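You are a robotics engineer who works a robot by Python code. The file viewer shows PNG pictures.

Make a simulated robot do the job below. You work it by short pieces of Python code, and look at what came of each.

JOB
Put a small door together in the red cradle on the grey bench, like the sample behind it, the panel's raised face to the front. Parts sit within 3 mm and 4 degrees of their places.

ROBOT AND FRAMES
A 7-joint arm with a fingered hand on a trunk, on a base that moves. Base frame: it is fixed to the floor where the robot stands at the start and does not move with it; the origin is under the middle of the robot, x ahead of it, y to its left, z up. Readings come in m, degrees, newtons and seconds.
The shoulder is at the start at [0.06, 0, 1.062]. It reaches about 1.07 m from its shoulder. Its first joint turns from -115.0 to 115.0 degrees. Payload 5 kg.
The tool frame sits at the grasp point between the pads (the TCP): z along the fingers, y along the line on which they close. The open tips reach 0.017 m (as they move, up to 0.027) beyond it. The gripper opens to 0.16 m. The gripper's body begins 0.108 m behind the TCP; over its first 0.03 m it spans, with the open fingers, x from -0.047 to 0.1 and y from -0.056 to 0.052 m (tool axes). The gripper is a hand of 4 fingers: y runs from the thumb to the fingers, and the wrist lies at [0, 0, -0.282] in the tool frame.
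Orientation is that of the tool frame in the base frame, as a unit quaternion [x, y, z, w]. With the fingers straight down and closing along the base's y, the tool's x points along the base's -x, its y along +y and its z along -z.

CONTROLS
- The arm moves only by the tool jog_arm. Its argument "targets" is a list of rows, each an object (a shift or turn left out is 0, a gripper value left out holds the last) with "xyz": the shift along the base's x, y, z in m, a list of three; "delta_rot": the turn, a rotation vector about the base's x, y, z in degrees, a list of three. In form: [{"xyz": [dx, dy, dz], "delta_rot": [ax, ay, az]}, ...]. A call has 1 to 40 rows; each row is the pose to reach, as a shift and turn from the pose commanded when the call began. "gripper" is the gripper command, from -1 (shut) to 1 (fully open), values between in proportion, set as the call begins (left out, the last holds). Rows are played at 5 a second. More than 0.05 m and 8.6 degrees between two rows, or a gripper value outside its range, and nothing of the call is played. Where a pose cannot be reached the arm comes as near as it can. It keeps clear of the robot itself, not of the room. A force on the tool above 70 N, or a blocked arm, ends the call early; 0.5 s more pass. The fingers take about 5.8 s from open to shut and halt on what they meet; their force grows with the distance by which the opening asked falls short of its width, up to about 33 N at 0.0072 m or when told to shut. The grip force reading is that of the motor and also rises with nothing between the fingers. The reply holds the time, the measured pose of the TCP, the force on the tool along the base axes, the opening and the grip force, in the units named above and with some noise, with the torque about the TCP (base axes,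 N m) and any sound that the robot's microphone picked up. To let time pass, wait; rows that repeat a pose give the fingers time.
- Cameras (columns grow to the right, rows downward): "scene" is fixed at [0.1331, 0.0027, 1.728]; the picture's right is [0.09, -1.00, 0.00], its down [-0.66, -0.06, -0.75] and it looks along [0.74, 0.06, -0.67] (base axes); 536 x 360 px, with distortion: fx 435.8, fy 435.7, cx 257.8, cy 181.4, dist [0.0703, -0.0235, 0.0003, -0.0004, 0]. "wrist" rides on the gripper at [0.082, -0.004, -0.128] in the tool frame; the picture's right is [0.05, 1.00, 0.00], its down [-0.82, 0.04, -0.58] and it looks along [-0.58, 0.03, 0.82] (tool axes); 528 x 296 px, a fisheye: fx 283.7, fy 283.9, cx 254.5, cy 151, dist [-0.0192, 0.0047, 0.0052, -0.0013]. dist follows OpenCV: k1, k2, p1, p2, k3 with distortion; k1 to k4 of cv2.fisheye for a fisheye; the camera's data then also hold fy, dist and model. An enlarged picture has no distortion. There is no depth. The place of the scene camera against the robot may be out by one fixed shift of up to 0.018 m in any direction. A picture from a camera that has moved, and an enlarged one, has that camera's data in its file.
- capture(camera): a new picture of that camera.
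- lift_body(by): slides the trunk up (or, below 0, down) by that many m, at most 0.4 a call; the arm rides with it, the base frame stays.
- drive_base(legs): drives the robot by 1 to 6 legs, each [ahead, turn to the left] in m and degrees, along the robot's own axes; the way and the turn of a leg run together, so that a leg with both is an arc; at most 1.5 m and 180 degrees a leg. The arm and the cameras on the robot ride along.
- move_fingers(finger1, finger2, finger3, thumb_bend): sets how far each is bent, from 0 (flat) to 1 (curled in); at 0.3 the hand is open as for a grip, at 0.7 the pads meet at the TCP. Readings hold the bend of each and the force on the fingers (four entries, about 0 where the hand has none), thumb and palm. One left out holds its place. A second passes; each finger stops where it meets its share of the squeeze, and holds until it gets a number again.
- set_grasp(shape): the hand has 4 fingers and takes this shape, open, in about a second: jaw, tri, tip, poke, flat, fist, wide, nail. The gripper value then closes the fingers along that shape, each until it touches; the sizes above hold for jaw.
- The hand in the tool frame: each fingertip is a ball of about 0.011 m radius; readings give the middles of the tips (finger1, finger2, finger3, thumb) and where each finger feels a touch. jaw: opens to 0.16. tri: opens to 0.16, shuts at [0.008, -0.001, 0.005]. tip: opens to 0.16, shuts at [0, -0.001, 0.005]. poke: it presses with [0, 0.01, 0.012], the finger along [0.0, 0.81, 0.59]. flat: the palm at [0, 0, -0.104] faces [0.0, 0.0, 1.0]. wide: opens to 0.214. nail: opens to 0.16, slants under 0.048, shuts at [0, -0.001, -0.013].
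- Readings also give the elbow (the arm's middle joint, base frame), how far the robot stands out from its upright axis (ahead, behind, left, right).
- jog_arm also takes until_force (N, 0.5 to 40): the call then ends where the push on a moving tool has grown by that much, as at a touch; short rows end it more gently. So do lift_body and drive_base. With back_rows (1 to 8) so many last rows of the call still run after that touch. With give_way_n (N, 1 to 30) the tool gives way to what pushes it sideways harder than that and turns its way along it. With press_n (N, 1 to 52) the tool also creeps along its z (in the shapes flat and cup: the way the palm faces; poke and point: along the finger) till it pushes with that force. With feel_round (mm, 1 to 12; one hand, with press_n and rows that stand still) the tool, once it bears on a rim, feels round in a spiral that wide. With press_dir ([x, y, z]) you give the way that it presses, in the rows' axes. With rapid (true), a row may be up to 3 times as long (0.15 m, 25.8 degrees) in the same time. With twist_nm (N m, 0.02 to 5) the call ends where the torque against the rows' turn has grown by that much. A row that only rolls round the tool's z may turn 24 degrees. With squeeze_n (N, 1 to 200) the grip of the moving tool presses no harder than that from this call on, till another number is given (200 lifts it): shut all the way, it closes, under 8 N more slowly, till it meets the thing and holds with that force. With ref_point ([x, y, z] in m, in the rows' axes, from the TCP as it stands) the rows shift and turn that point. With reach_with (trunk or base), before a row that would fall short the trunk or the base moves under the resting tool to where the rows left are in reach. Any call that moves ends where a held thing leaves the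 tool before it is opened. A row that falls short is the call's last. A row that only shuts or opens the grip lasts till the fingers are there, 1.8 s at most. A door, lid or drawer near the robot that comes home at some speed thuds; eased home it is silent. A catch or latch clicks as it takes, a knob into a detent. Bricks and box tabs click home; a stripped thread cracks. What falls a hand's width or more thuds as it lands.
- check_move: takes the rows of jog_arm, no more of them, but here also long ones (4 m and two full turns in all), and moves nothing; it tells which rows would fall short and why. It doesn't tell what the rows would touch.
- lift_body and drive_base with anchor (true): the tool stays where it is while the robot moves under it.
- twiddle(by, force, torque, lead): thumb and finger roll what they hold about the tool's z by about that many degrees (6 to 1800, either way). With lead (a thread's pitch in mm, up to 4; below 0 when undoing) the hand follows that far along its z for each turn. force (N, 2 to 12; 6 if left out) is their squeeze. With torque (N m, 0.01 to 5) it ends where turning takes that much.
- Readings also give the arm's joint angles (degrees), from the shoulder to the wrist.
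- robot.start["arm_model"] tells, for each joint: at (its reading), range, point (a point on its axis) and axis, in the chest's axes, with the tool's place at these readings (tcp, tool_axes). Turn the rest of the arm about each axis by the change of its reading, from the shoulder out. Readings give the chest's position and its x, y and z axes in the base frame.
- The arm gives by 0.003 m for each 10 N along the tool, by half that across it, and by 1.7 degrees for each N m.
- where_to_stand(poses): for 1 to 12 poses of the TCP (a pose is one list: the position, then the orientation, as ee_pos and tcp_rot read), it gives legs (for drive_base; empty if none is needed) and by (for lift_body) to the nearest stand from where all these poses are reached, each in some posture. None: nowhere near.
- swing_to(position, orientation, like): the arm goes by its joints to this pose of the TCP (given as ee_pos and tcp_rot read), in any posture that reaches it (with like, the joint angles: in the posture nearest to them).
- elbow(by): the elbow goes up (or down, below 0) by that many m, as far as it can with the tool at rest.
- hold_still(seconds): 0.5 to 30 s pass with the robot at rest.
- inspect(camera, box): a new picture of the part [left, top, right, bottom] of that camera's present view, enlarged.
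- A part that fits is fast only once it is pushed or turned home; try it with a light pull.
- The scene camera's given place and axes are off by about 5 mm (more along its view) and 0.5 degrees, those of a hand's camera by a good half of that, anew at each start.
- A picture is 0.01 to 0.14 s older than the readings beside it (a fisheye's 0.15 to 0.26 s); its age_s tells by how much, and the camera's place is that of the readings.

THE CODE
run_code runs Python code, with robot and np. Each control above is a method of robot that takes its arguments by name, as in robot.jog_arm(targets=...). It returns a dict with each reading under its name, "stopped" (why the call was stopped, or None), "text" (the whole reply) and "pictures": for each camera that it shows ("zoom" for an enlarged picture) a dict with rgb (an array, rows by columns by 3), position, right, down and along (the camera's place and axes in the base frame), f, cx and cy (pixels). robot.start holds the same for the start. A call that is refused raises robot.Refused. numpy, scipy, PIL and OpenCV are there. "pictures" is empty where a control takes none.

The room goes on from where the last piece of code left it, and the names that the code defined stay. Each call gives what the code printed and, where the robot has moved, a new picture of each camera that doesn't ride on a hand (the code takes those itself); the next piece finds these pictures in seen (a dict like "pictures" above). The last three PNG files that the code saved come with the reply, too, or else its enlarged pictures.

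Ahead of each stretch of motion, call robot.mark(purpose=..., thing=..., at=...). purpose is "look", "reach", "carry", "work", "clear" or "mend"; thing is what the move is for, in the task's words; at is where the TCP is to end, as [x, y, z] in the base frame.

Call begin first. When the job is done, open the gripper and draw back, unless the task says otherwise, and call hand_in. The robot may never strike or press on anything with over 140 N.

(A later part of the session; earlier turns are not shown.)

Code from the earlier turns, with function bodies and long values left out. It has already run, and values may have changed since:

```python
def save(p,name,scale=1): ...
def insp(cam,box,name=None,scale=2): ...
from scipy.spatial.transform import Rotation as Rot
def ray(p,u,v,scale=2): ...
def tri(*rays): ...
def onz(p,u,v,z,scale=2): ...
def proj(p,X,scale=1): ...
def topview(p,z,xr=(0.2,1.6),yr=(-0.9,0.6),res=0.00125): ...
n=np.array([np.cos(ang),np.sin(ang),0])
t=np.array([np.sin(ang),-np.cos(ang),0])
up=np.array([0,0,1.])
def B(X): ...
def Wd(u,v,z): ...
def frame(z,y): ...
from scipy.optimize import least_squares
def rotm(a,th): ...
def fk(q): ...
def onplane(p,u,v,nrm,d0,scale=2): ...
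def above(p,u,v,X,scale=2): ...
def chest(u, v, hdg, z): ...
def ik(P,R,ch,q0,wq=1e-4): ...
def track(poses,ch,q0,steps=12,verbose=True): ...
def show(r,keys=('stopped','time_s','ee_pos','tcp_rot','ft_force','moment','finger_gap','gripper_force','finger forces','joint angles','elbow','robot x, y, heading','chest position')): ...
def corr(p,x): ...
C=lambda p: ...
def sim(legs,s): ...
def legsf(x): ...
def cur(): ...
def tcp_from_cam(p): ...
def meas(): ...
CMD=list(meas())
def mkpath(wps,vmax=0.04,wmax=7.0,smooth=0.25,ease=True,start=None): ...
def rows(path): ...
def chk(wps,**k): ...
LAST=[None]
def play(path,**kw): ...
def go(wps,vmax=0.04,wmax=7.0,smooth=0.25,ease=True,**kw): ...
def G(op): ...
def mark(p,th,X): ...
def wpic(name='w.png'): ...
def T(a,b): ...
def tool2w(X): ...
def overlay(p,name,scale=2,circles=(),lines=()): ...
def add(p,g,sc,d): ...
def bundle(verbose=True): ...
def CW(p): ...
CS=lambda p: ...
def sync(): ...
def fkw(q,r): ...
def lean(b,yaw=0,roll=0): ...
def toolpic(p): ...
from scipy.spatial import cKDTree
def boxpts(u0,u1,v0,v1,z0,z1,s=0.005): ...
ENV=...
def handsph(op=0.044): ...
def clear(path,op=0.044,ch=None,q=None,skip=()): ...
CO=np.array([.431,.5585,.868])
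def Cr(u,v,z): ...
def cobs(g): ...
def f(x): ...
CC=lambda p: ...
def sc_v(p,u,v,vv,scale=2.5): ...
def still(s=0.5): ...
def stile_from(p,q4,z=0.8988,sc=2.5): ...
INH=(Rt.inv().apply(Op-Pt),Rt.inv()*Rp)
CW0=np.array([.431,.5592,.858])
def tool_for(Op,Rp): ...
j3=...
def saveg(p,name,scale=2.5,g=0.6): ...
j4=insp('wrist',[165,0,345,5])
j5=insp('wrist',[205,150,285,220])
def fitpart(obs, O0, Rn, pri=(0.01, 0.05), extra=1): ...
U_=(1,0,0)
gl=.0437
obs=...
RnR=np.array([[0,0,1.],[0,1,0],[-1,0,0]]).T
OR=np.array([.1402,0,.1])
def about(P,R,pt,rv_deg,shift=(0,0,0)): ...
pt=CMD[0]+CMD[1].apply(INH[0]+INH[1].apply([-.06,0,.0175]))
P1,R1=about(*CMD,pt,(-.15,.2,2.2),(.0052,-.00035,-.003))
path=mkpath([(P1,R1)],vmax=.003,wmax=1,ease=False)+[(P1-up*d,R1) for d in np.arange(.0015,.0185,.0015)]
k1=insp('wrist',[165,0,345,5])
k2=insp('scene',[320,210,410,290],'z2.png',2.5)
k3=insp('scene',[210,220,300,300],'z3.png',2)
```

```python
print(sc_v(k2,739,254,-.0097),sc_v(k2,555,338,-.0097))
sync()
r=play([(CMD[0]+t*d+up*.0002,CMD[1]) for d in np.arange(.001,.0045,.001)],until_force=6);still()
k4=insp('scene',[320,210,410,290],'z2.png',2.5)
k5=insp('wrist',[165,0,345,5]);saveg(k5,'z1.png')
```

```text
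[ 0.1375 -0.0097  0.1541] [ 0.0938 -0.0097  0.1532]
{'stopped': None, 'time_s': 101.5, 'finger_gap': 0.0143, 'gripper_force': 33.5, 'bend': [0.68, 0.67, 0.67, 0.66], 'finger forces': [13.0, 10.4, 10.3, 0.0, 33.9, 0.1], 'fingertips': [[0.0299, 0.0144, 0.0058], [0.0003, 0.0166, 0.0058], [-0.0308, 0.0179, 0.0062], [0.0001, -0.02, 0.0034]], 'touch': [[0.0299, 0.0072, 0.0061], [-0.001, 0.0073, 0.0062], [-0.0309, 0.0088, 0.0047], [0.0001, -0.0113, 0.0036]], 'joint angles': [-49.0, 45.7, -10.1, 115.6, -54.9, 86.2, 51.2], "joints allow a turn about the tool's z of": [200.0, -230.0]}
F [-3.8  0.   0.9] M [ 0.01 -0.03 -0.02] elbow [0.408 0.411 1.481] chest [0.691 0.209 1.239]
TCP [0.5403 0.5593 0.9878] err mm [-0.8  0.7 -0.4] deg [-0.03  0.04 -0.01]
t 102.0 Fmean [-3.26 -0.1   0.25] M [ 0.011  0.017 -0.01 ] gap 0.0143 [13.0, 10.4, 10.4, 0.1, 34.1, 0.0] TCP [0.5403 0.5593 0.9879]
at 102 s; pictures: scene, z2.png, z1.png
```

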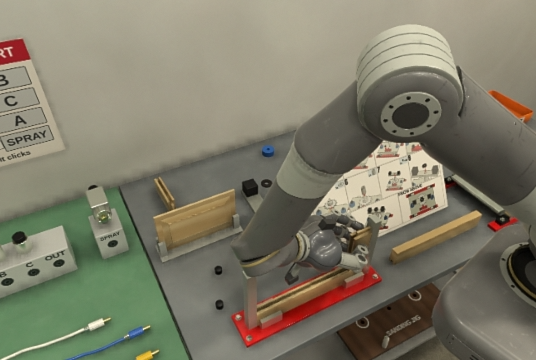

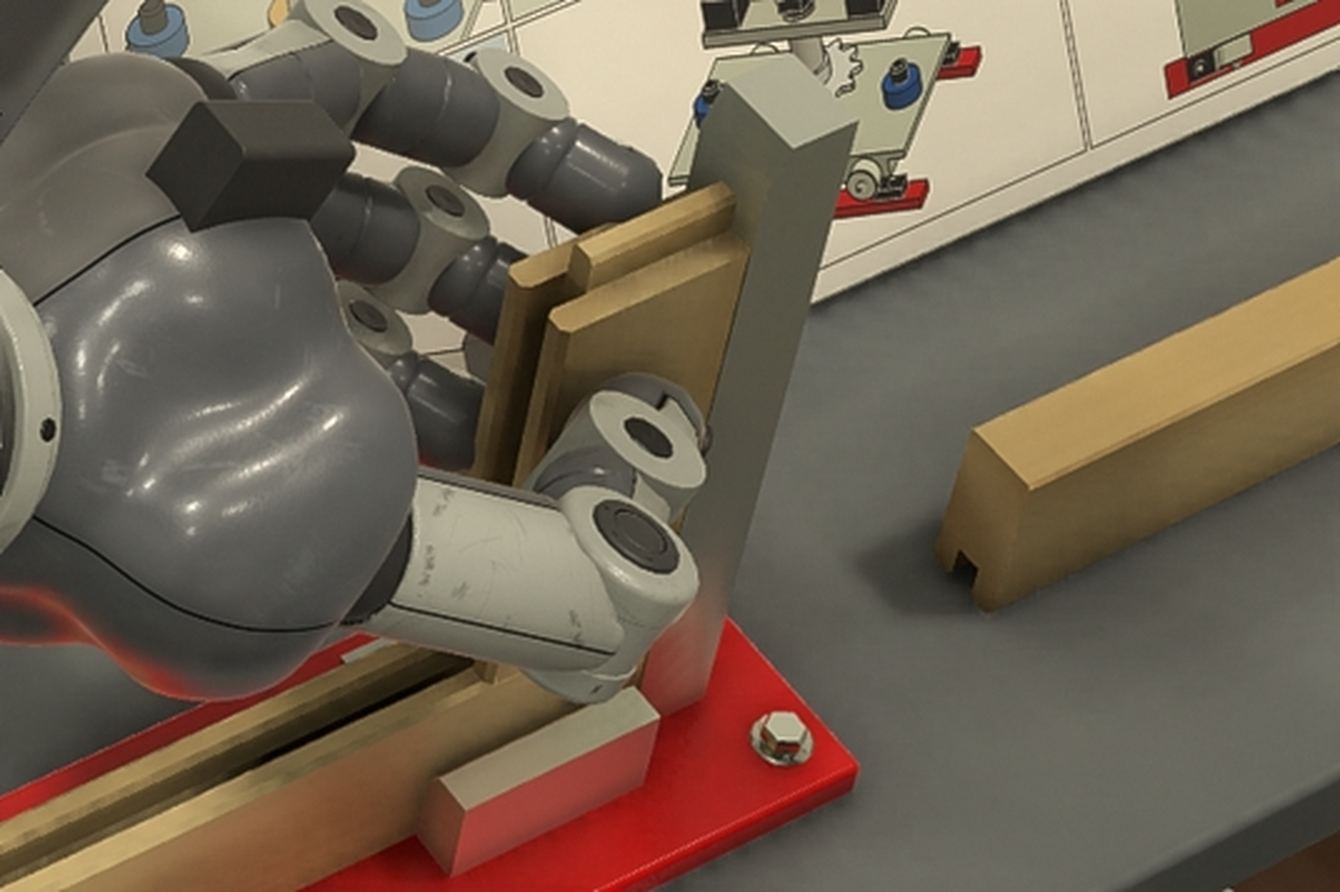

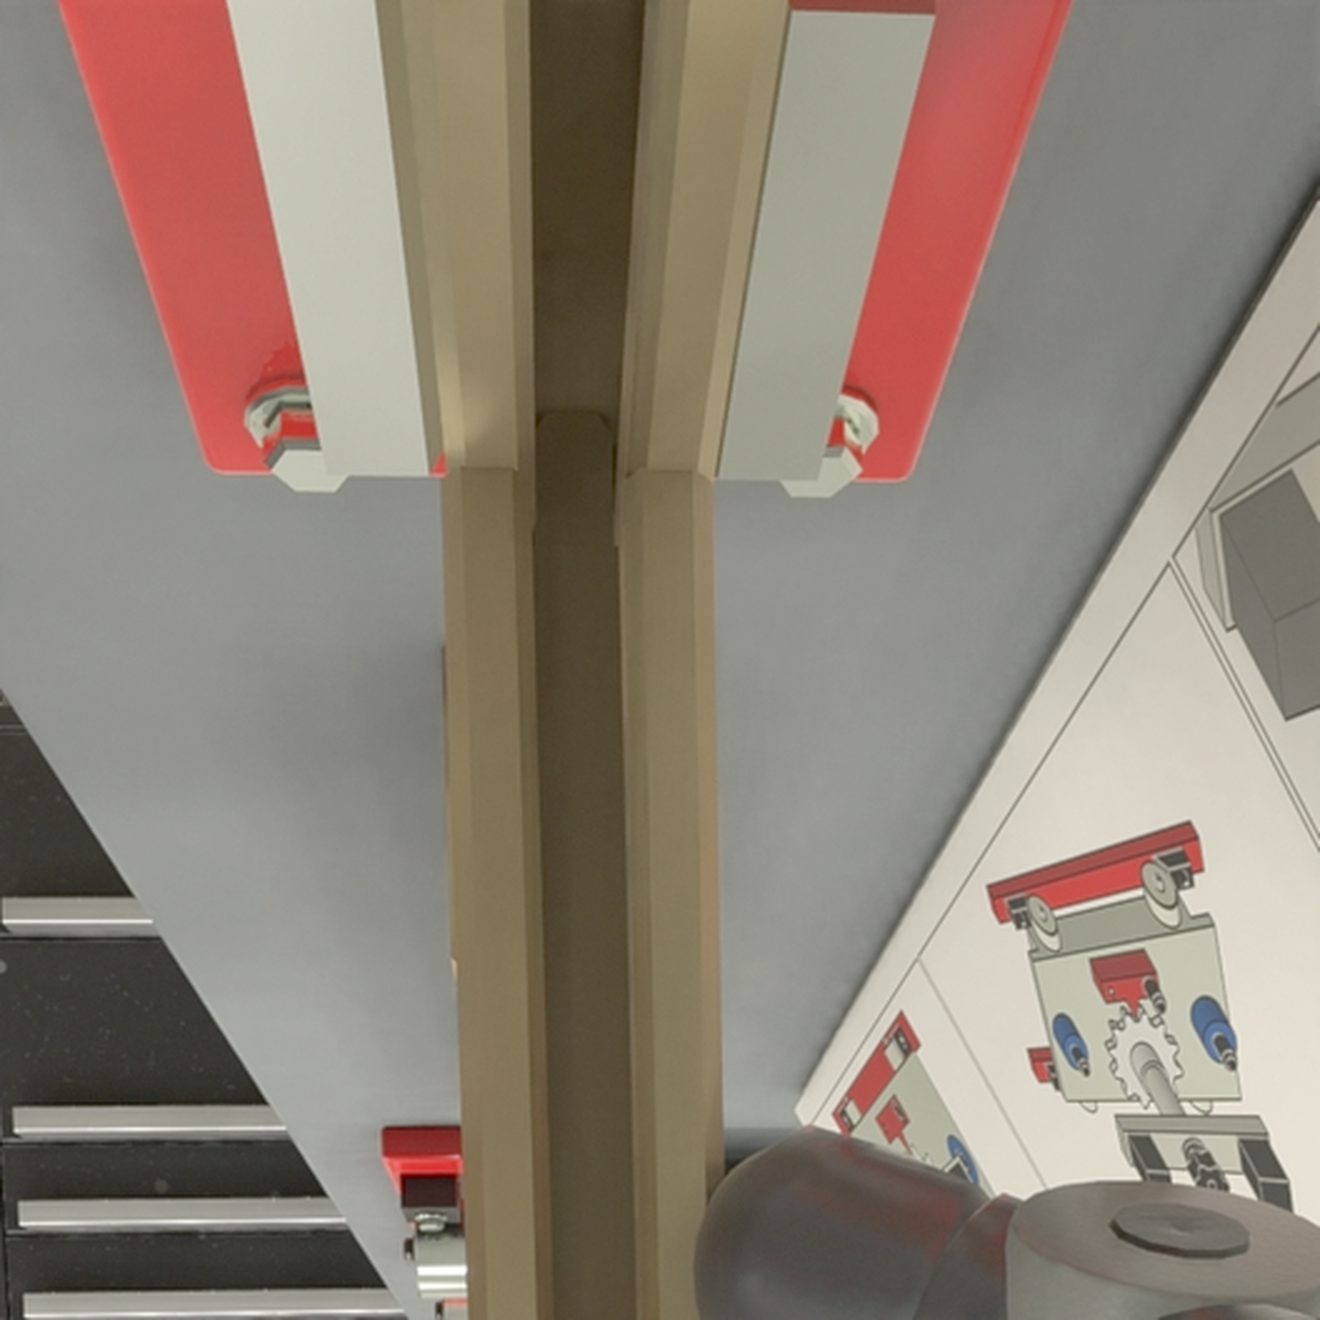

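```python
mark('clear','right stile of the door',CMD[0]+CMD[1].apply([0,0,-.06]))
r=play([tuple(CMD)],gripper=G(0.042))
m1=insp('scene',[130,165,205,215],'z1.png',2)
X=np.array([onz(CS(m1),*q,0.9015) for q in((343,203),(430,173),(541,529),(630,498))]);print(B(X.mean(0)))
d_=X[2:].mean(0)-X[:2].mean(0);d_/=np.linalg.norm(d_);yw=np.degrees(np.arctan2(d_@n,d_@t));print(yw)
RG1=lean(29,yw);PG1=X.mean(0)+d_*.026+n*.003;PG1[2]=.885
wps=[(CMD[0]+Wd(-.04,0,.04),CMD[1]),(Wd(.46,.59,1.09),lean(-35,-10)),(Wd(.34,.78,1.10),lean(0,-50)),(Wd(.26,.95,1.06),lean(24,-82)),(PG1+up*.05,RG1)]
p=chk(wps);q=clear(p);clear([(PG1,RG1)],q=q)
print(np.array([B(P) for P,R in p]).round(3).T)
```

```text
{'stopped': None, 'time_s': 103.1, 'mean force': [-0.93, 1.4, 0.43], 'finger_gap': 0.0406, 'gripper_force': 0.1, 'bend': [0.6, 0.6, 0.6, 0.6], 'finger forces': [0.1, 0.0, 0.1, 0.0, 0.0, 0.0], 'fingertips': [[0.0295, 0.031, 0.0071], [-0.0008, 0.031, 0.0064], [-0.0297, 0.0305, 0.0058], [0.0006, -0.0332, 0.004]], 'joint angles': [-49.0, 45.7, -10.1, 115.8, -54.9, 86.1, 51.3], "joints allow a turn about the tool's z of": [200.0, -230.0]}
F [ 1.  -0.6  1. ] M [ 0.02 -0.02 -0.01] elbow [0.412 0.411 1.48 ] chest [0.691 0.209 1.239]
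TCP [0.5429 0.5591 0.9875] err mm [ 1.7  0.5 -0.7] deg [ 0.08 -0.07  0.02]
[0.2441 1.0216 0.9015]
-87.65447095711704
27 rows every row is in reach
fingertips at the last pose, as now bent (base frame): [[1.017, 0.325, 0.944], [0.995, 0.309, 0.929], [0.973, 0.294, 0.915], [0.957, 0.361, 0.932]]
ikerr 0.000 [-33.  70. -26.  53.  -0.  42. 112.] {'postL': (0.017, 4, 30), 'postR': (0.015, 0, 0), 'panel': (0.043, 26, 28), 'spray': (0.042, 26, 20), 'bench': (0.044, 26, 0)}
ikerr 0.000 [-33.  75. -26.  50.   1.  39. 114.] {'panel': (0.02, 0, 29), 'spray': (0.042, 0, 20), 'bench': (-0.006, 0, 0)}
[[0.538 0.528 0.517 0.503 0.488 0.477 0.466 0.454 0.44  0.425 0.41  0.395 0.379 0.364 0.348 0.334 0.32  0.306 0.293 0.28  0.269 0.26  0.254 0.25  0.247 0.246
  0.245]
 [0.559 0.559 0.561 0.564 0.57  0.577 0.588 0.603 0.622 0.645 0.669 0.693 0.718 0.742 0.769 0.795 0.822 0.852 0.88  0.907 0.933 0.954 0.972 0.984 0.992 0.997
  0.999]
 [0.991 1.001 1.014 1.03  1.049 1.064 1.076 1.085 1.09  1.093 1.094 1.095 1.097 1.098 1.097 1.094 1.09  1.083 1.076 1.068 1.053 1.032 1.002 0.974 0.953 0.939
  0.935]]
at 103 s; pictures: scene, z1.png
```

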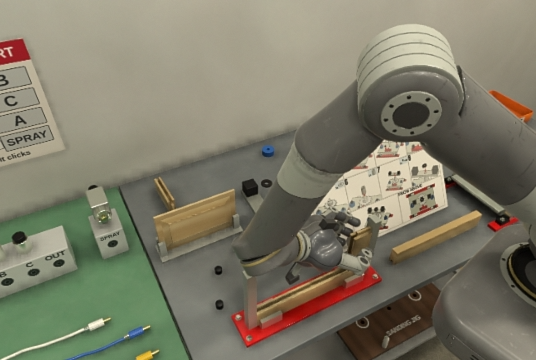

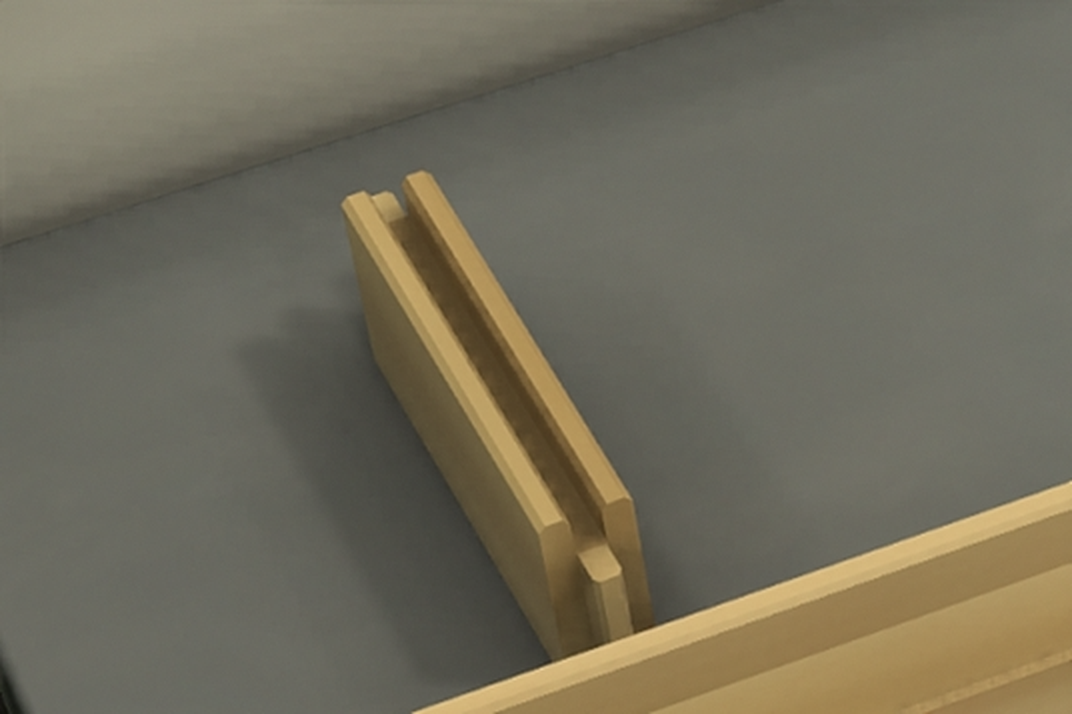

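```python
wps=[(CMD[0]+Wd(-.03,0,.05),CMD[1]),(Wd(.485,.59,1.115),lean(-35,-10)),(Wd(.35,.77,1.11),lean(0,-50)),(Wd(.26,.95,1.06),lean(24,-82)),(PG1+up*.05,RG1)]
p=chk(wps);q=clear(p)
mark('reach','left stile of the door',PG1)
r=play(p);still()
m2=insp('wrist',[150,0,370,220],'z1.png',2.5)
m3=insp('scene',[320,210,410,290],'z2.png',2.5)
m4=insp('scene',[100,110,280,270],'z3.png',2)
```

```text
27 rows every row is in reach
fingertips at the last pose, as now bent (base frame): [[1.017, 0.325, 0.944], [0.995, 0.309, 0.929], [0.973, 0.294, 0.915], [0.957, 0.361, 0.932]]
ikerr 0.000 [-33.  71. -27.  53.   1.  42. 112.] {'postL': (0.031, 0, 26), 'postR': (0.015, 0, 0), 'panel': (0.043, 26, 28), 'spray': (0.042, 26, 20), 'bench': (0.044, 26, 0)}
{'stopped': None, 'time_s': 109.0, 'finger_gap': 0.0407, 'gripper_force': 0.0, 'bend': [0.59, 0.6, 0.6, 0.6], 'finger forces': [0.0, 0.1, 0.0, 0.0, 0.1, 0.1], 'fingertips': [[0.0297, 0.0324, 0.007], [-0.0008, 0.031, 0.0064], [-0.0304, 0.0323, 0.0061], [0.0006, -0.0332, 0.004]], 'joint angles': [-33.2, 70.7, -27.3, 52.4, 1.7, 42.1, 111.0], "joints allow a turn about the tool's z of": [80.0, -310.0]}
F [ 0.  -0.5 -0.5] M [ 0.03 -0.01  0.  ] elbow [0.414 0.537 1.335] chest [0.692 0.209 1.239]
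TCP [0.2452 0.9988 0.9343] err mm [ 0.   0.1 -0.7] deg [-0.17  0.19  0.05]
t 109.5 Fmean [-0.19 -0.42 -0.11] M [-0.022  0.002  0.04 ] gap 0.0407 [0.1, 0.0, 0.1, 0.0, 0.0, 0.0] TCP [0.2453 0.9989 0.934 ]
at 109 s; pictures: scene, z1.png, z2.png, z3.png
```

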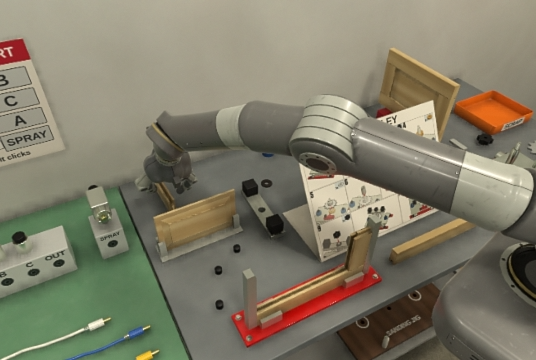

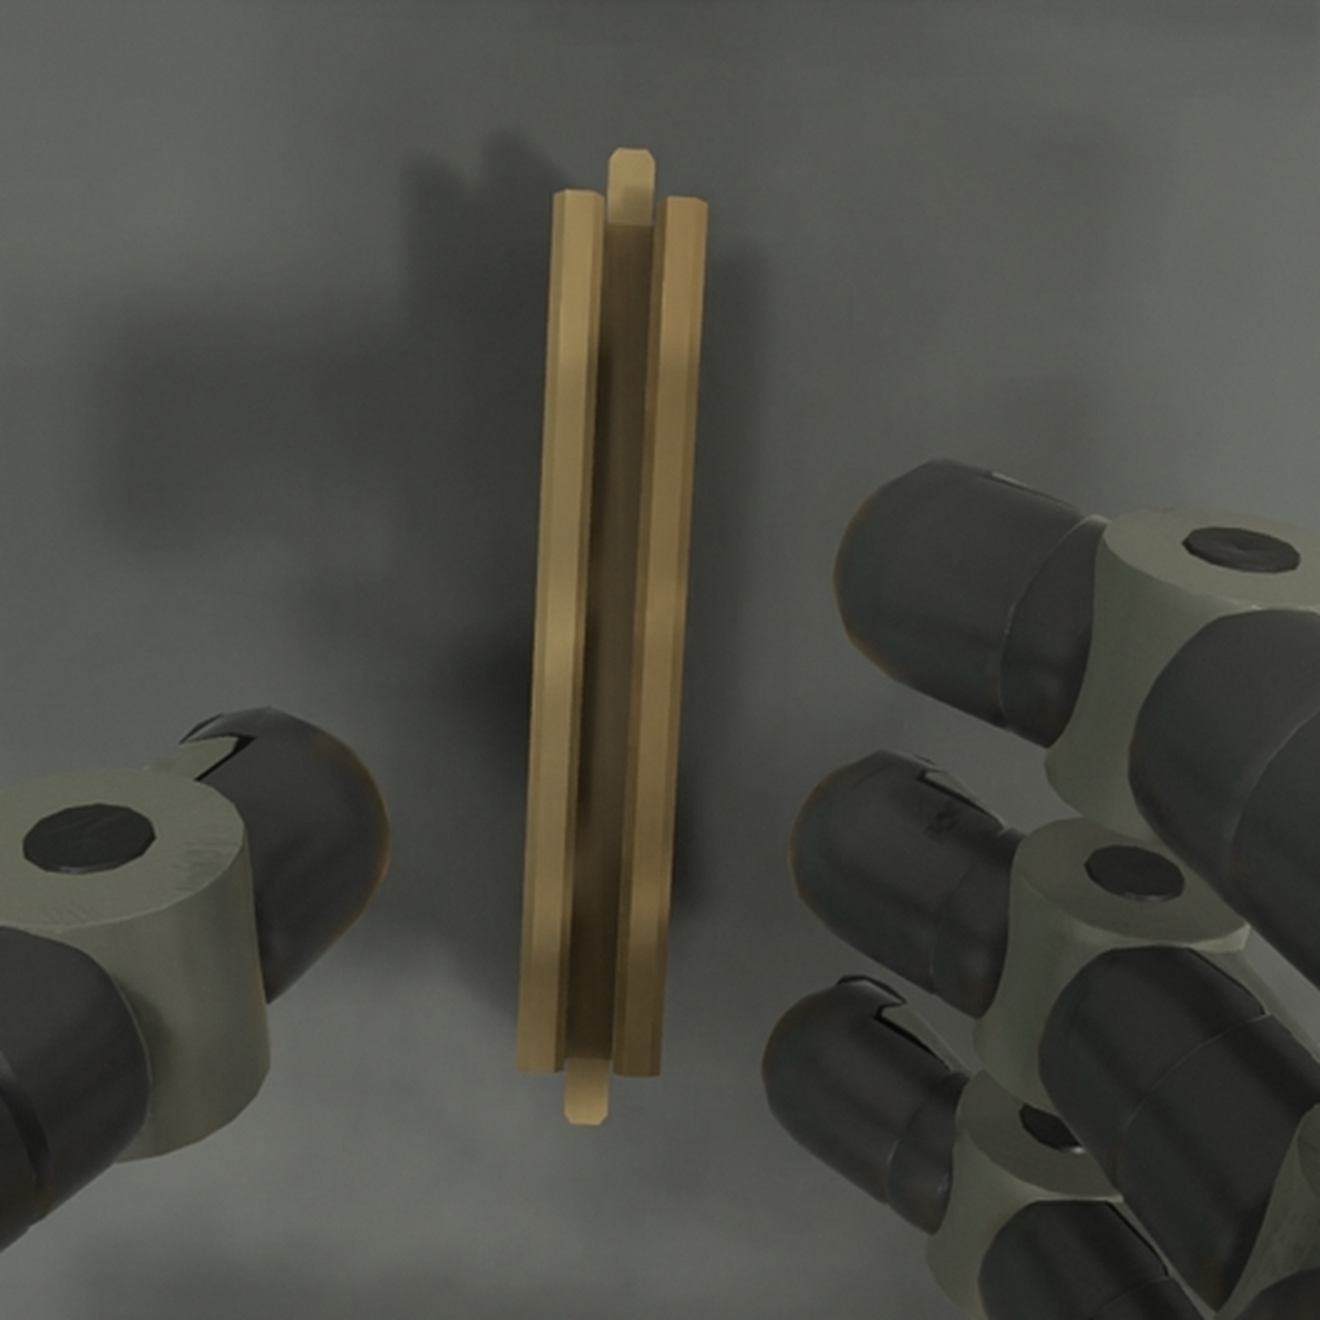

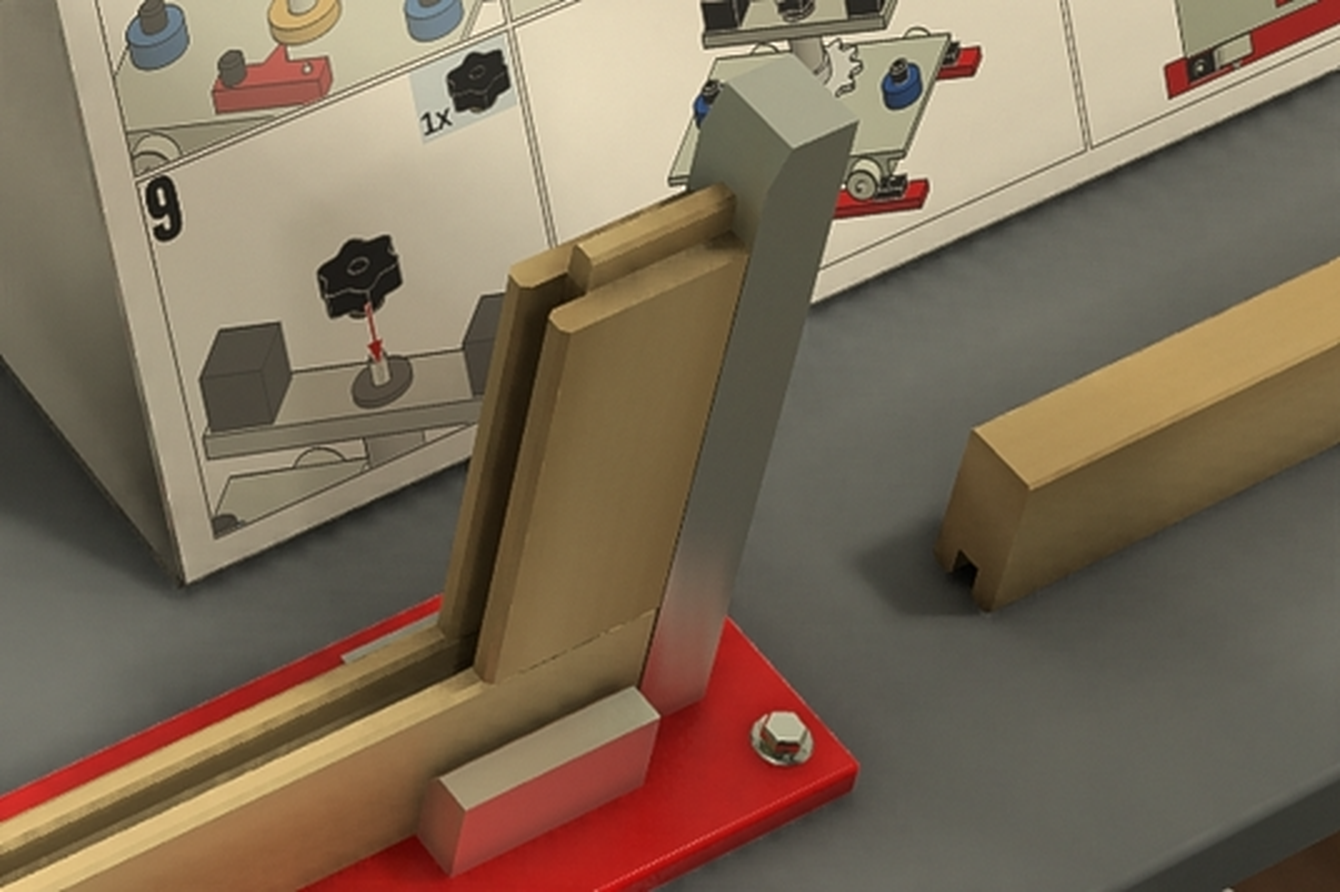

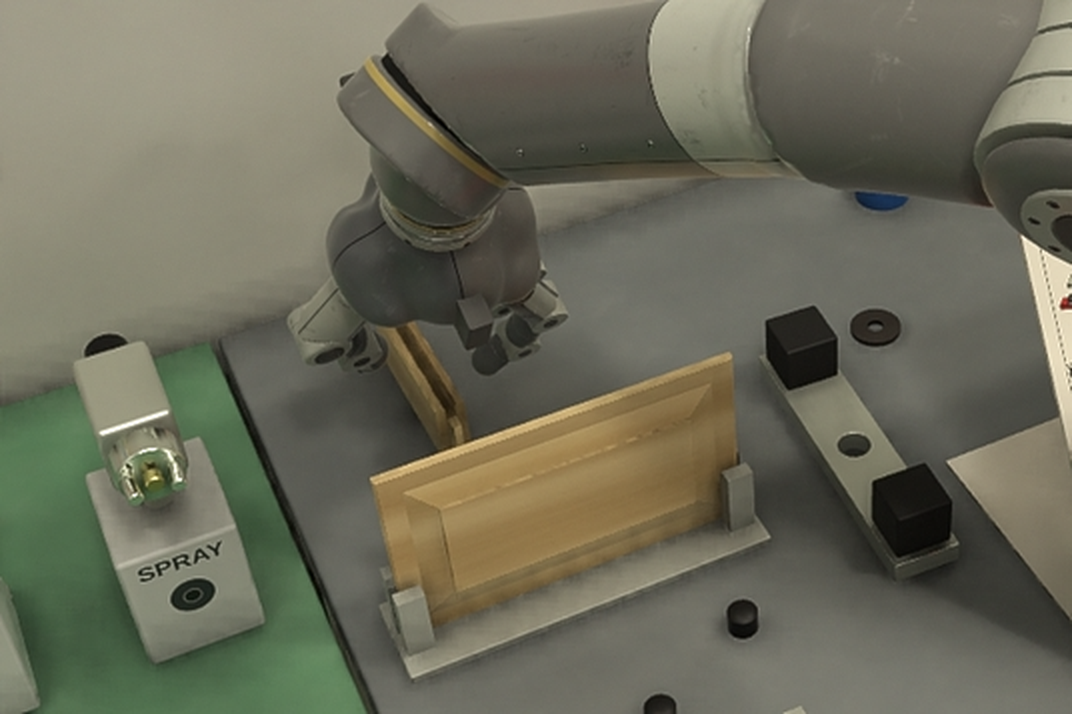

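```python
def rel(Ptar,Rtar,pic):
    # a target worked out in the frame of a picture's reading, turned into a command
    Pm,Rm=tcp_from_cam(pic);return CMD[0]+(Ptar-Pm),(Rtar*Rm.inv())*CMD[1]
c_,d_,yw=stile_from(m2,((554,194),(708,204),(516,1068),(660,1075)),z=.893)
RG1=lean(28.5,yw);PG1=c_+d_*0.027+RG1.apply([0,.001,0])-up*.0093
tg=rel(PG1,RG1,m2)
r=go([tg],vmax=.012);still()
m5=insp('wrist',[110,0,400,170],'z1.png',2.5)
if max(LAST[0]['finger forces'])<0.5:
    r=play([tuple(CMD)],gripper=-1);still()
    m6=insp('wrist',[110,0,400,170],'z2.png',2.5)
```

```text
centre [0.2459 1.0232 0.8926] yaw -87.77363688761083 th 0.019080756821300626
{'stopped': None, 'time_s': 111.1, 'finger_gap': 0.0407, 'gripper_force': 0.1, 'bend': [0.59, 0.6, 0.6, 0.6], 'finger forces': [0.0, 0.0, 0.1, 0.0, 0.0, 0.1], 'fingertips': [[0.0297, 0.0324, 0.007], [-0.0008, 0.031, 0.0064], [-0.0304, 0.0323, 0.0061], [0.0006, -0.0332, 0.004]], 'joint angles': [-33.0, 75.5, -27.2, 50.9, 2.9, 39.2, 112.9], "joints allow a turn about the tool's z of": [80.0, -310.0]}
F [-1.  -0.1  0.1] M [-0.    0.05 -0.01] elbow [0.408 0.545 1.303] chest [0.691 0.209 1.239]
TCP [0.2465 0.9974 0.8827] err mm [-1.3  1.4 -1.6] deg [-0.1  -0.13  0.14]
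t 111.6 Fmean [ 0.22 -0.    0.11] M [ 0.003 -0.014  0.   ] gap 0.0407 [0.0, 0.0, 0.0, 0.0, 0.1, 0.0] TCP [0.2464 0.9973 0.8829]
{'stopped': None, 'time_s': 113.3, 'mean force': [0.12, 0.28, -0.03], 'finger_gap': 0.0142, 'gripper_force': 32.6, 'bend': [0.68, 0.68, 0.67, 0.66], 'finger forces': [10.3, 11.7, 8.8, 0.0, 30.7, 0.1], 'fingertips': [[0.0303, 0.0146, 0.0053], [0.0, 0.0149, 0.0065], [-0.0299, 0.0157, 0.0055], [-0.0002, -0.0196, 0.0036]], 'touch': [[0.0301, 0.0067, 0.0056], [-0.0001, 0.0071, 0.0059], [-0.0305, 0.0088, 0.0062], [0.0, -0.0109, 0.0036]], 'joint angles': [-33.0, 75.5, -27.2, 50.9, 2.9, 39.2, 112.9], "joints allow a turn about the tool's z of": [80.0, -310.0]}
F [ 0.2 -0.5 -0.2] M [ 0.    0.   -0.03] elbow [0.408 0.545 1.303] chest [0.691 0.209 1.239]
TCP [0.2464 0.9974 0.8827] err mm [-1.4  1.4 -1.6] deg [-0.11 -0.13  0.13]
t 113.8 Fmean [-0.03 -0.24 -0.04] M [ 0.003 -0.014 -0.05 ] gap 0.0143 [10.5, 11.8, 8.9, 0.1, 31.3, 0.0] TCP [0.2464 0.9974 0.8828]
at 114 s; pictures: scene, z1.png, z2.png
```

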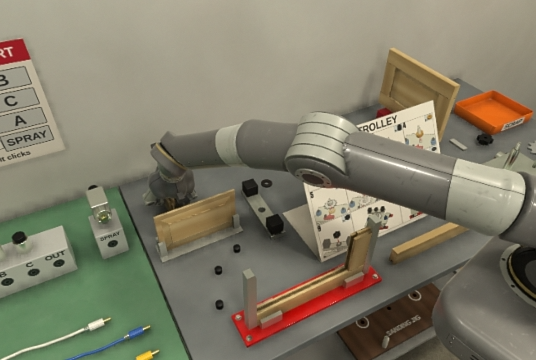

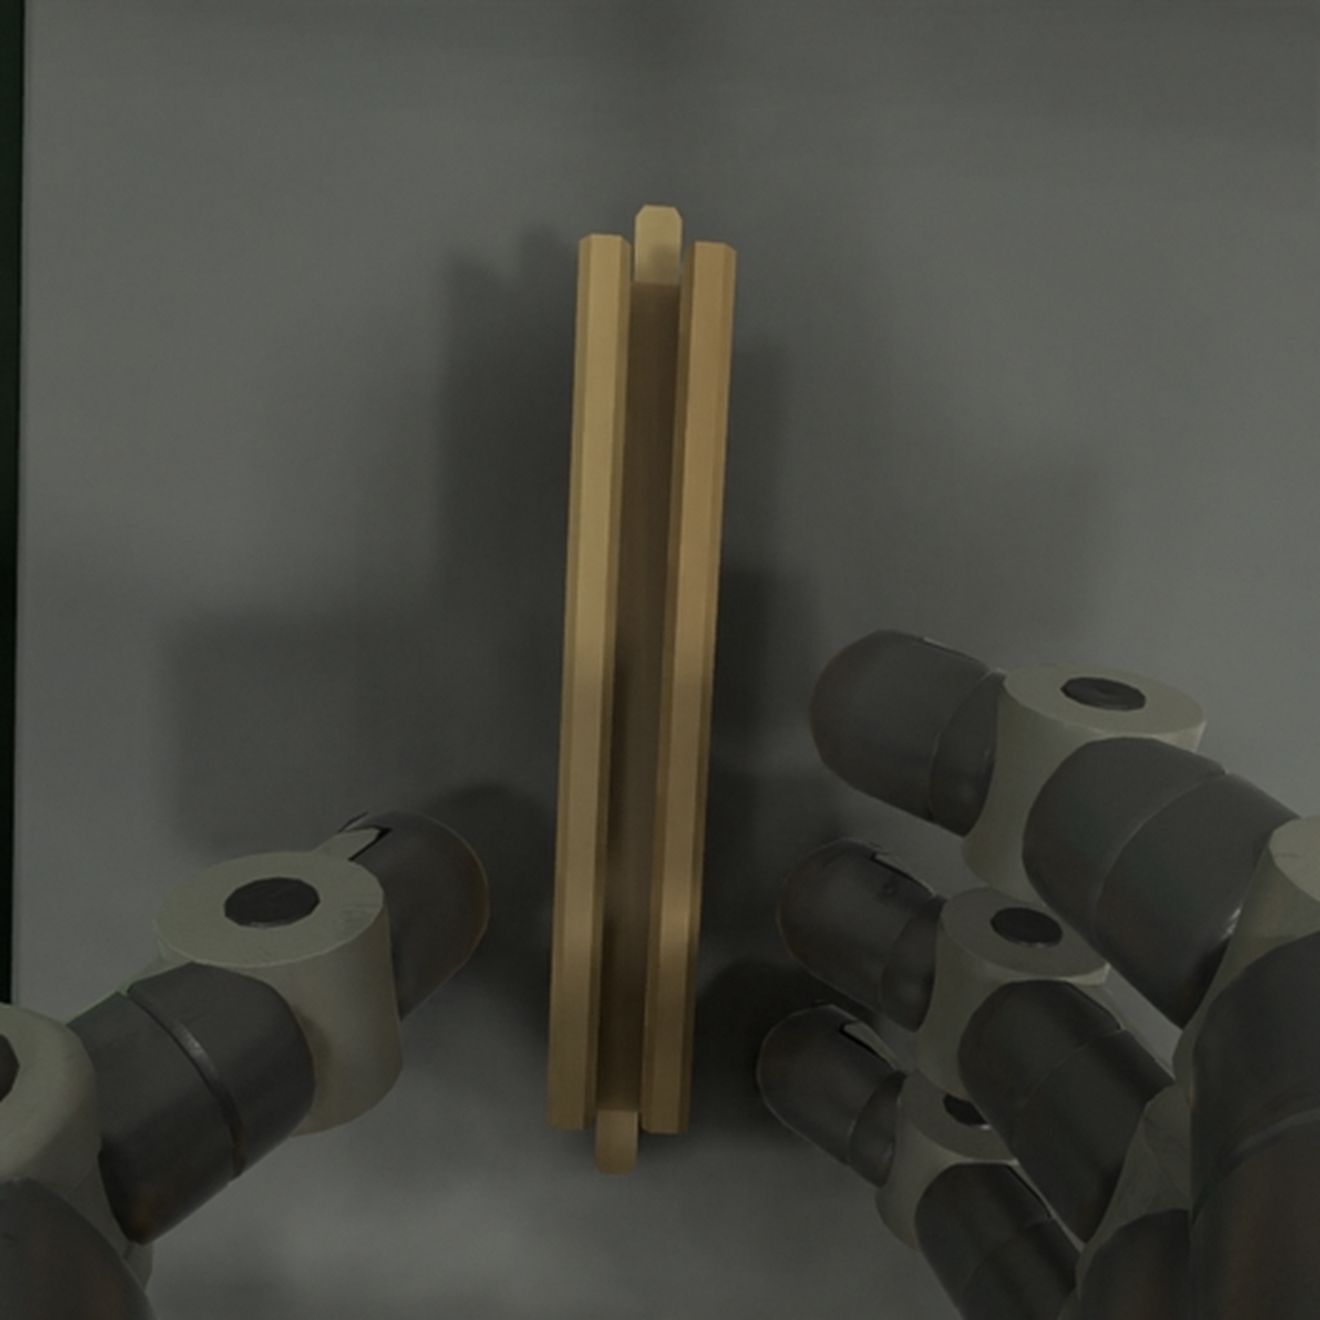

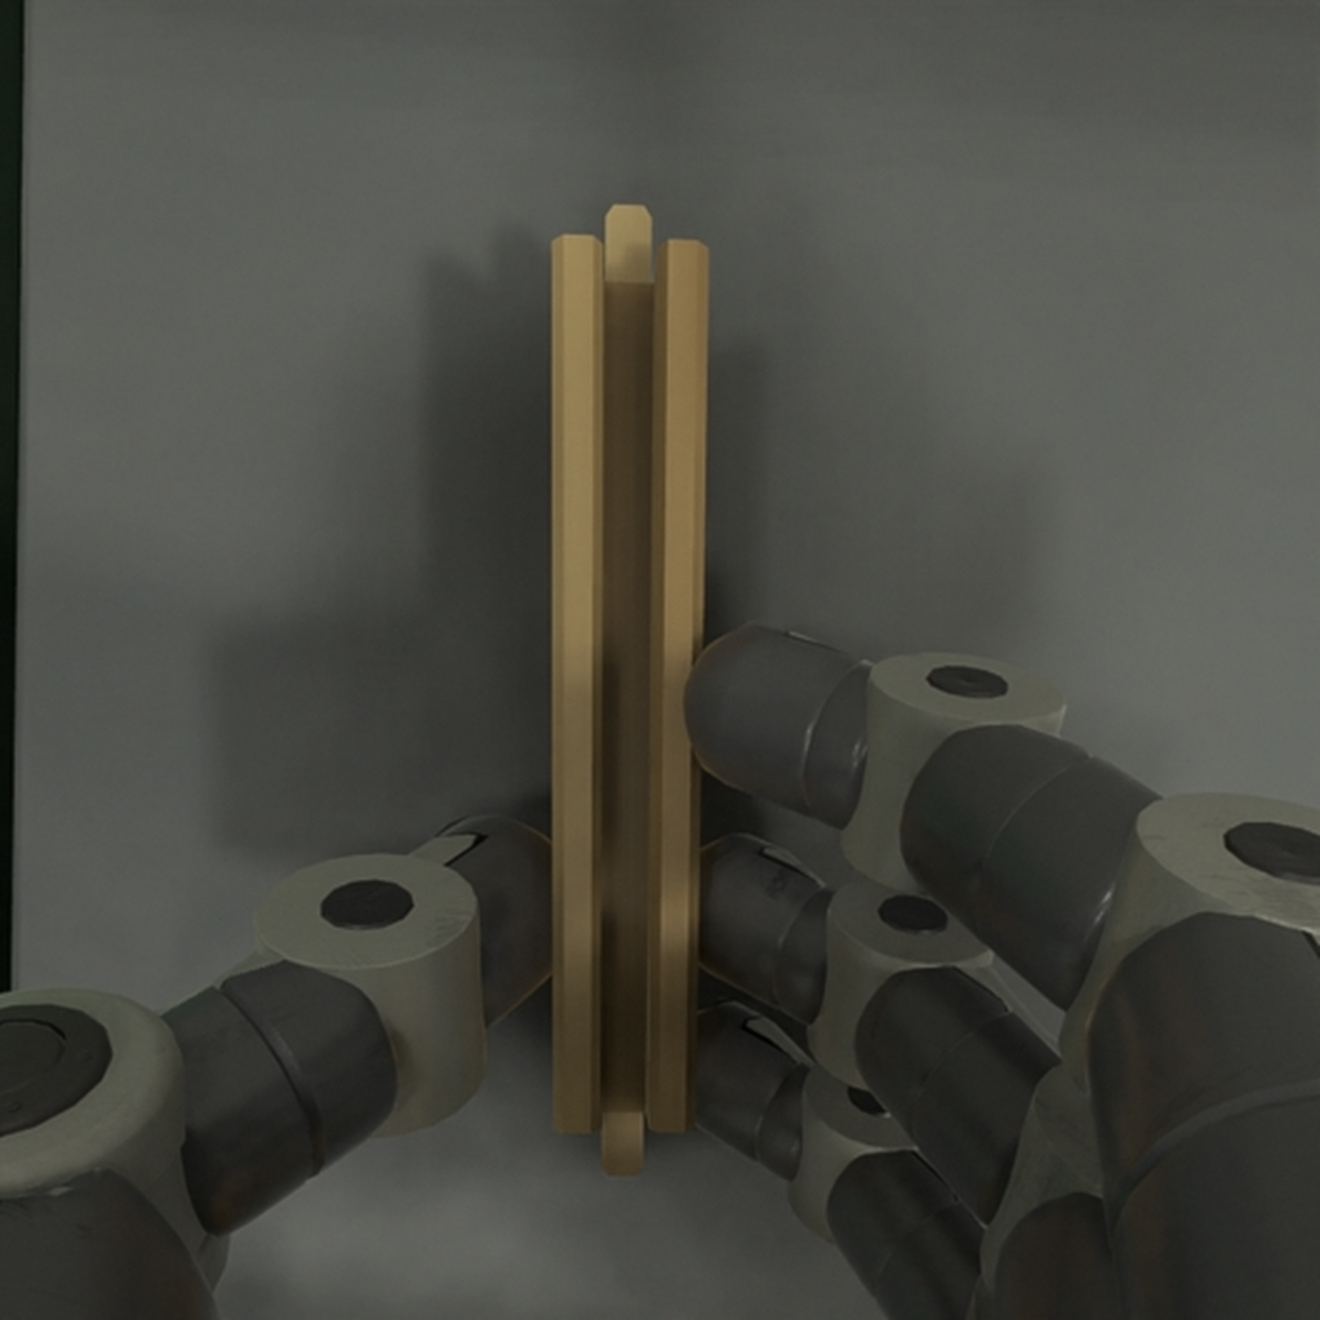

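```python
def inhand(obs,I0):
    def f(x):
        r=[];Rp=I0[1]*Rot.from_rotvec(x[3:])
        for p,u,v,sc,X in obs:
            o,d=ray(toolpic(p),u,v,sc);r+=list(np.cross(I0[0]+x[:3]+Rp.apply(X)-o,d)/0.00012)
        return np.r_[r,x[:3]/.005,x[3]/.05,x[4]/.003,x[5]/.05]
    s=least_squares(f,np.zeros(6),loss='soft_l1');print((s.x[:3]*1e3).round(1),np.degrees(s.x[3:]).round(2));return I0[0]+s.x[:3],I0[1]*Rot.from_rotvec(s.x[3:])
q4=((552,242),(709,249),(554,1131),(695,1129))
c_,d_,yw=stile_from(m6,q4,z=0.893);Pt,Rt=tcp_from_cam(m6);d_=d_/np.linalg.norm(d_)
Rp=Rot.from_matrix(np.stack([d_,np.cross(up,d_),up],1));INH=(Rt.inv().apply(c_-up*gl-Pt),Rt.inv()*Rp)
X4=[(-.055,-.0095,gl),(-.055,.0095,gl),(.055,-.0095,gl),(.055,.0095,gl)]
INH=inhand([(m6,*q,2.5,X) for q,X in zip(q4,X4)]+[(m6,628.5,205,2.5,(-.0645,0,.035)),(m6,623,1175,2.5,(.0645,0,.035))],INH)
ENV['stileR']=boxpts(.526,.572,.549,.569,.86,1.0225);ENV['rail']=boxpts(.29,.572,.549,.569,.86,.903);TREE={k:cKDTree(v) for k,v in ENV.items()}
CW0=np.array([.4325,.5592,.8595])
RL_=Rot.from_matrix(np.stack([up,-n,t],1))
PRE=tool_for(Wd(*(CW0+[-.1407+.006,0,.1+.019])),RL_);print(B(PRE[0]))
wps=[(CMD[0]+up*.06,CMD[1]),(Wd(.255,.97,1.06),lean(22,-92)),(Wd(.29,.80,1.10),lean(-5,-125)),(Wd(.345,.60,1.08),lean(-42,-172)),PRE]
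p=chk(wps);q=clear(p,.016);clear([(PRE[0]-up*.02-t*.006,PRE[1])],.016,q=q)
cor=boxpts(-.065,.065,-.01,.01,0,.045,0.015)
def partclear(p,cor,keys):
    print({k:min((round(float(TREE[k].query(B(P+R.apply(INH[0]+INH[1].apply(cor))))[0].min()),3),i) for i,(P,R) in enumerate(p)) for k in keys})
partclear(p,cor,('panel','postL','rail','sign'))
```

```text
centre [0.2436 1.0245 0.8928] yaw -85.53973142917094 th 0.019018826354069984
[-0.  -1.4  0.1] [-1.84  0.07  0.03]
[0.3317 0.5583 1.0059]
27 rows every row is in reach
fingertips at the last pose, as now bent (base frame): [[0.643, 0.006, 0.977], [0.635, 0.019, 1.003], [0.627, 0.03, 1.03], [0.665, 0.036, 1.003]]
ikerr 0.000 [-21.  37. -17. 141.  81.  84.  75.] {'postL': (0.01, 24, 0), 'postR': (0.038, 26, 26), 'panel': (0.019, 0, 29), 'spray': (0.05, 0, 20), 'stileR': (0.004, 24, 30), 'bench': (-0.002, 0, 0)}
ikerr 0.000 [-21.  41. -16. 140.  83.  85.  72.] {'postL': (0.005, 0, 0), 'postR': (0.02, 0, 26), 'stileR': (0.012, 0, 30), 'rail': (0.043, 0, 12)}
{'panel': (0.026, 13), 'postL': (0.007, 26), 'rail': (0.011, 26), 'sign': (0.134, 18)}
at 114 s; pictures: scene
```

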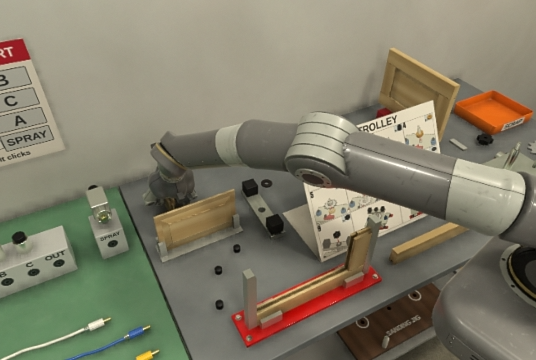

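```python
Pk,Rk=tcp_from_cam(k1)
for q in((790,533),(830,586),(917,540),(915,495),(890,385)):
    o,d=ray(CC(k3),*q,2);o=o-Wd(*CO)+Wd(*CW0);o=Rk.inv().apply(o-Pk);d=Rk.inv().apply(d)
    print([((X:=o+d*(y-o[1])/d[1]).round(3),round(X[0]*.477-X[2]*.879,3)) for y in(-.015,0,.015)])
wps=[(CMD[0]+up*.06,CMD[1]),(Wd(.255,.97,1.07),lean(22,-92)),(Wd(.29,.80,1.115),lean(-10,-128)),(Wd(.331,.58,1.115),lean(-57,-176)),(PRE[0]+up*.05,PRE[1]),PRE]
p=chk(wps);q=clear(p,.016);partclear(p,cor,('panel','postL','rail','sign'))
```

```text
[(array([ 0.077, -0.015, -0.179]), np.float64(0.194)), (array([ 0.097,  0.   , -0.154]), np.float64(0.182)), (array([ 0.117,  0.015, -0.129]), np.float64(0.169))]
[(array([ 0.098, -0.015, -0.152]), np.float64(0.18)), (array([ 0.119,  0.   , -0.126]), np.float64(0.167)), (array([ 0.14 ,  0.015, -0.1  ]), np.float64(0.154))]
[(array([ 0.085, -0.015, -0.132]), np.float64(0.157)), (array([ 0.106, -0.   , -0.105]), np.float64(0.143)), (array([ 0.126,  0.015, -0.078]), np.float64(0.129))]
[(array([ 0.069, -0.015, -0.145]), np.float64(0.16)), (array([ 0.089,  0.   , -0.118]), np.float64(0.146)), (array([ 0.108,  0.015, -0.092]), np.float64(0.133))]
[(array([ 0.03 , -0.015, -0.181]), np.float64(0.173)), (array([ 0.048,  0.   , -0.156]), np.float64(0.16)), (array([ 0.066,  0.015, -0.131]), np.float64(0.147))]
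29 rows every row is in reach
fingertips at the last pose, as now bent (base frame): [[0.643, 0.006, 0.977], [0.635, 0.019, 1.003], [0.627, 0.03, 1.03], [0.665, 0.036, 1.003]]
ikerr 0.000 [-22.  38. -18. 141.  81.  85.  75.] {'postL': (0.01, 27, 0), 'postR': (0.038, 28, 26), 'panel': (0.019, 0, 29), 'spray': (0.05, 0, 20), 'stileR': (0.007, 28, 30), 'bench': (-0.002, 0, 0)}
{'panel': (0.039, 13), 'postL': (0.007, 24), 'rail': (0.011, 28), 'sign': (0.155, 17)}
at 114 s; pictures: scene
```

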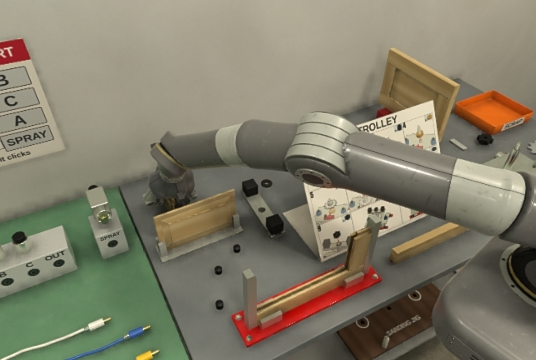

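```python
mark('carry','left stile of the door',PRE[0]-up*.019-t*.006)
r=play(p);still()
n1=insp('wrist',[165,0,345,5]);saveg(n1,'z1.png')
n2=insp('wrist',[205,150,285,220]);saveg(n2,'z2.png',2)
n3=insp('scene',[220,215,400,340],'z3.png',2.5)
```

```text
{'stopped': None, 'time_s': 119.9, 'finger_gap': 0.0135, 'gripper_force': 32.6, 'bend': [0.68, 0.68, 0.68, 0.66], 'finger forces': [10.3, 13.4, 9.8, 0.0, 33.5, 0.1], 'fingertips': [[0.0302, 0.0139, 0.0075], [-0.0007, 0.0155, 0.0059], [-0.0299, 0.0157, 0.0055], [-0.0002, -0.0196, 0.0036]], 'touch': [[0.0299, 0.007, 0.008], [0.0002, 0.0073, 0.0059], [-0.0302, 0.0078, 0.0048], [-0.0001, -0.0106, 0.0042]], 'joint angles': [-18.7, 37.0, -15.4, 140.7, 80.9, 82.4, 75.3], "joints allow a turn about the tool's z of": [100.0, -250.0]}
F [-0.   1.1 -0.2] M [0.   0.   0.02] elbow [0.545 0.496 1.526] chest [0.691 0.209 1.239]
TCP [0.3316 0.56   1.0062] err mm [-0.1  1.7  0.3] deg [-0.27  0.01 -0.1 ]
t 120.4 Fmean [ 0.1  -0.01 -0.34] M [ 0.009 -0.041 -0.01 ] gap 0.0135 [10.4, 13.5, 9.9, 0.0, 33.6, 0.0] TCP [0.3317 0.5599 1.0064]
at 120 s; pictures: scene, z1.png, z2.png, z3.png
```

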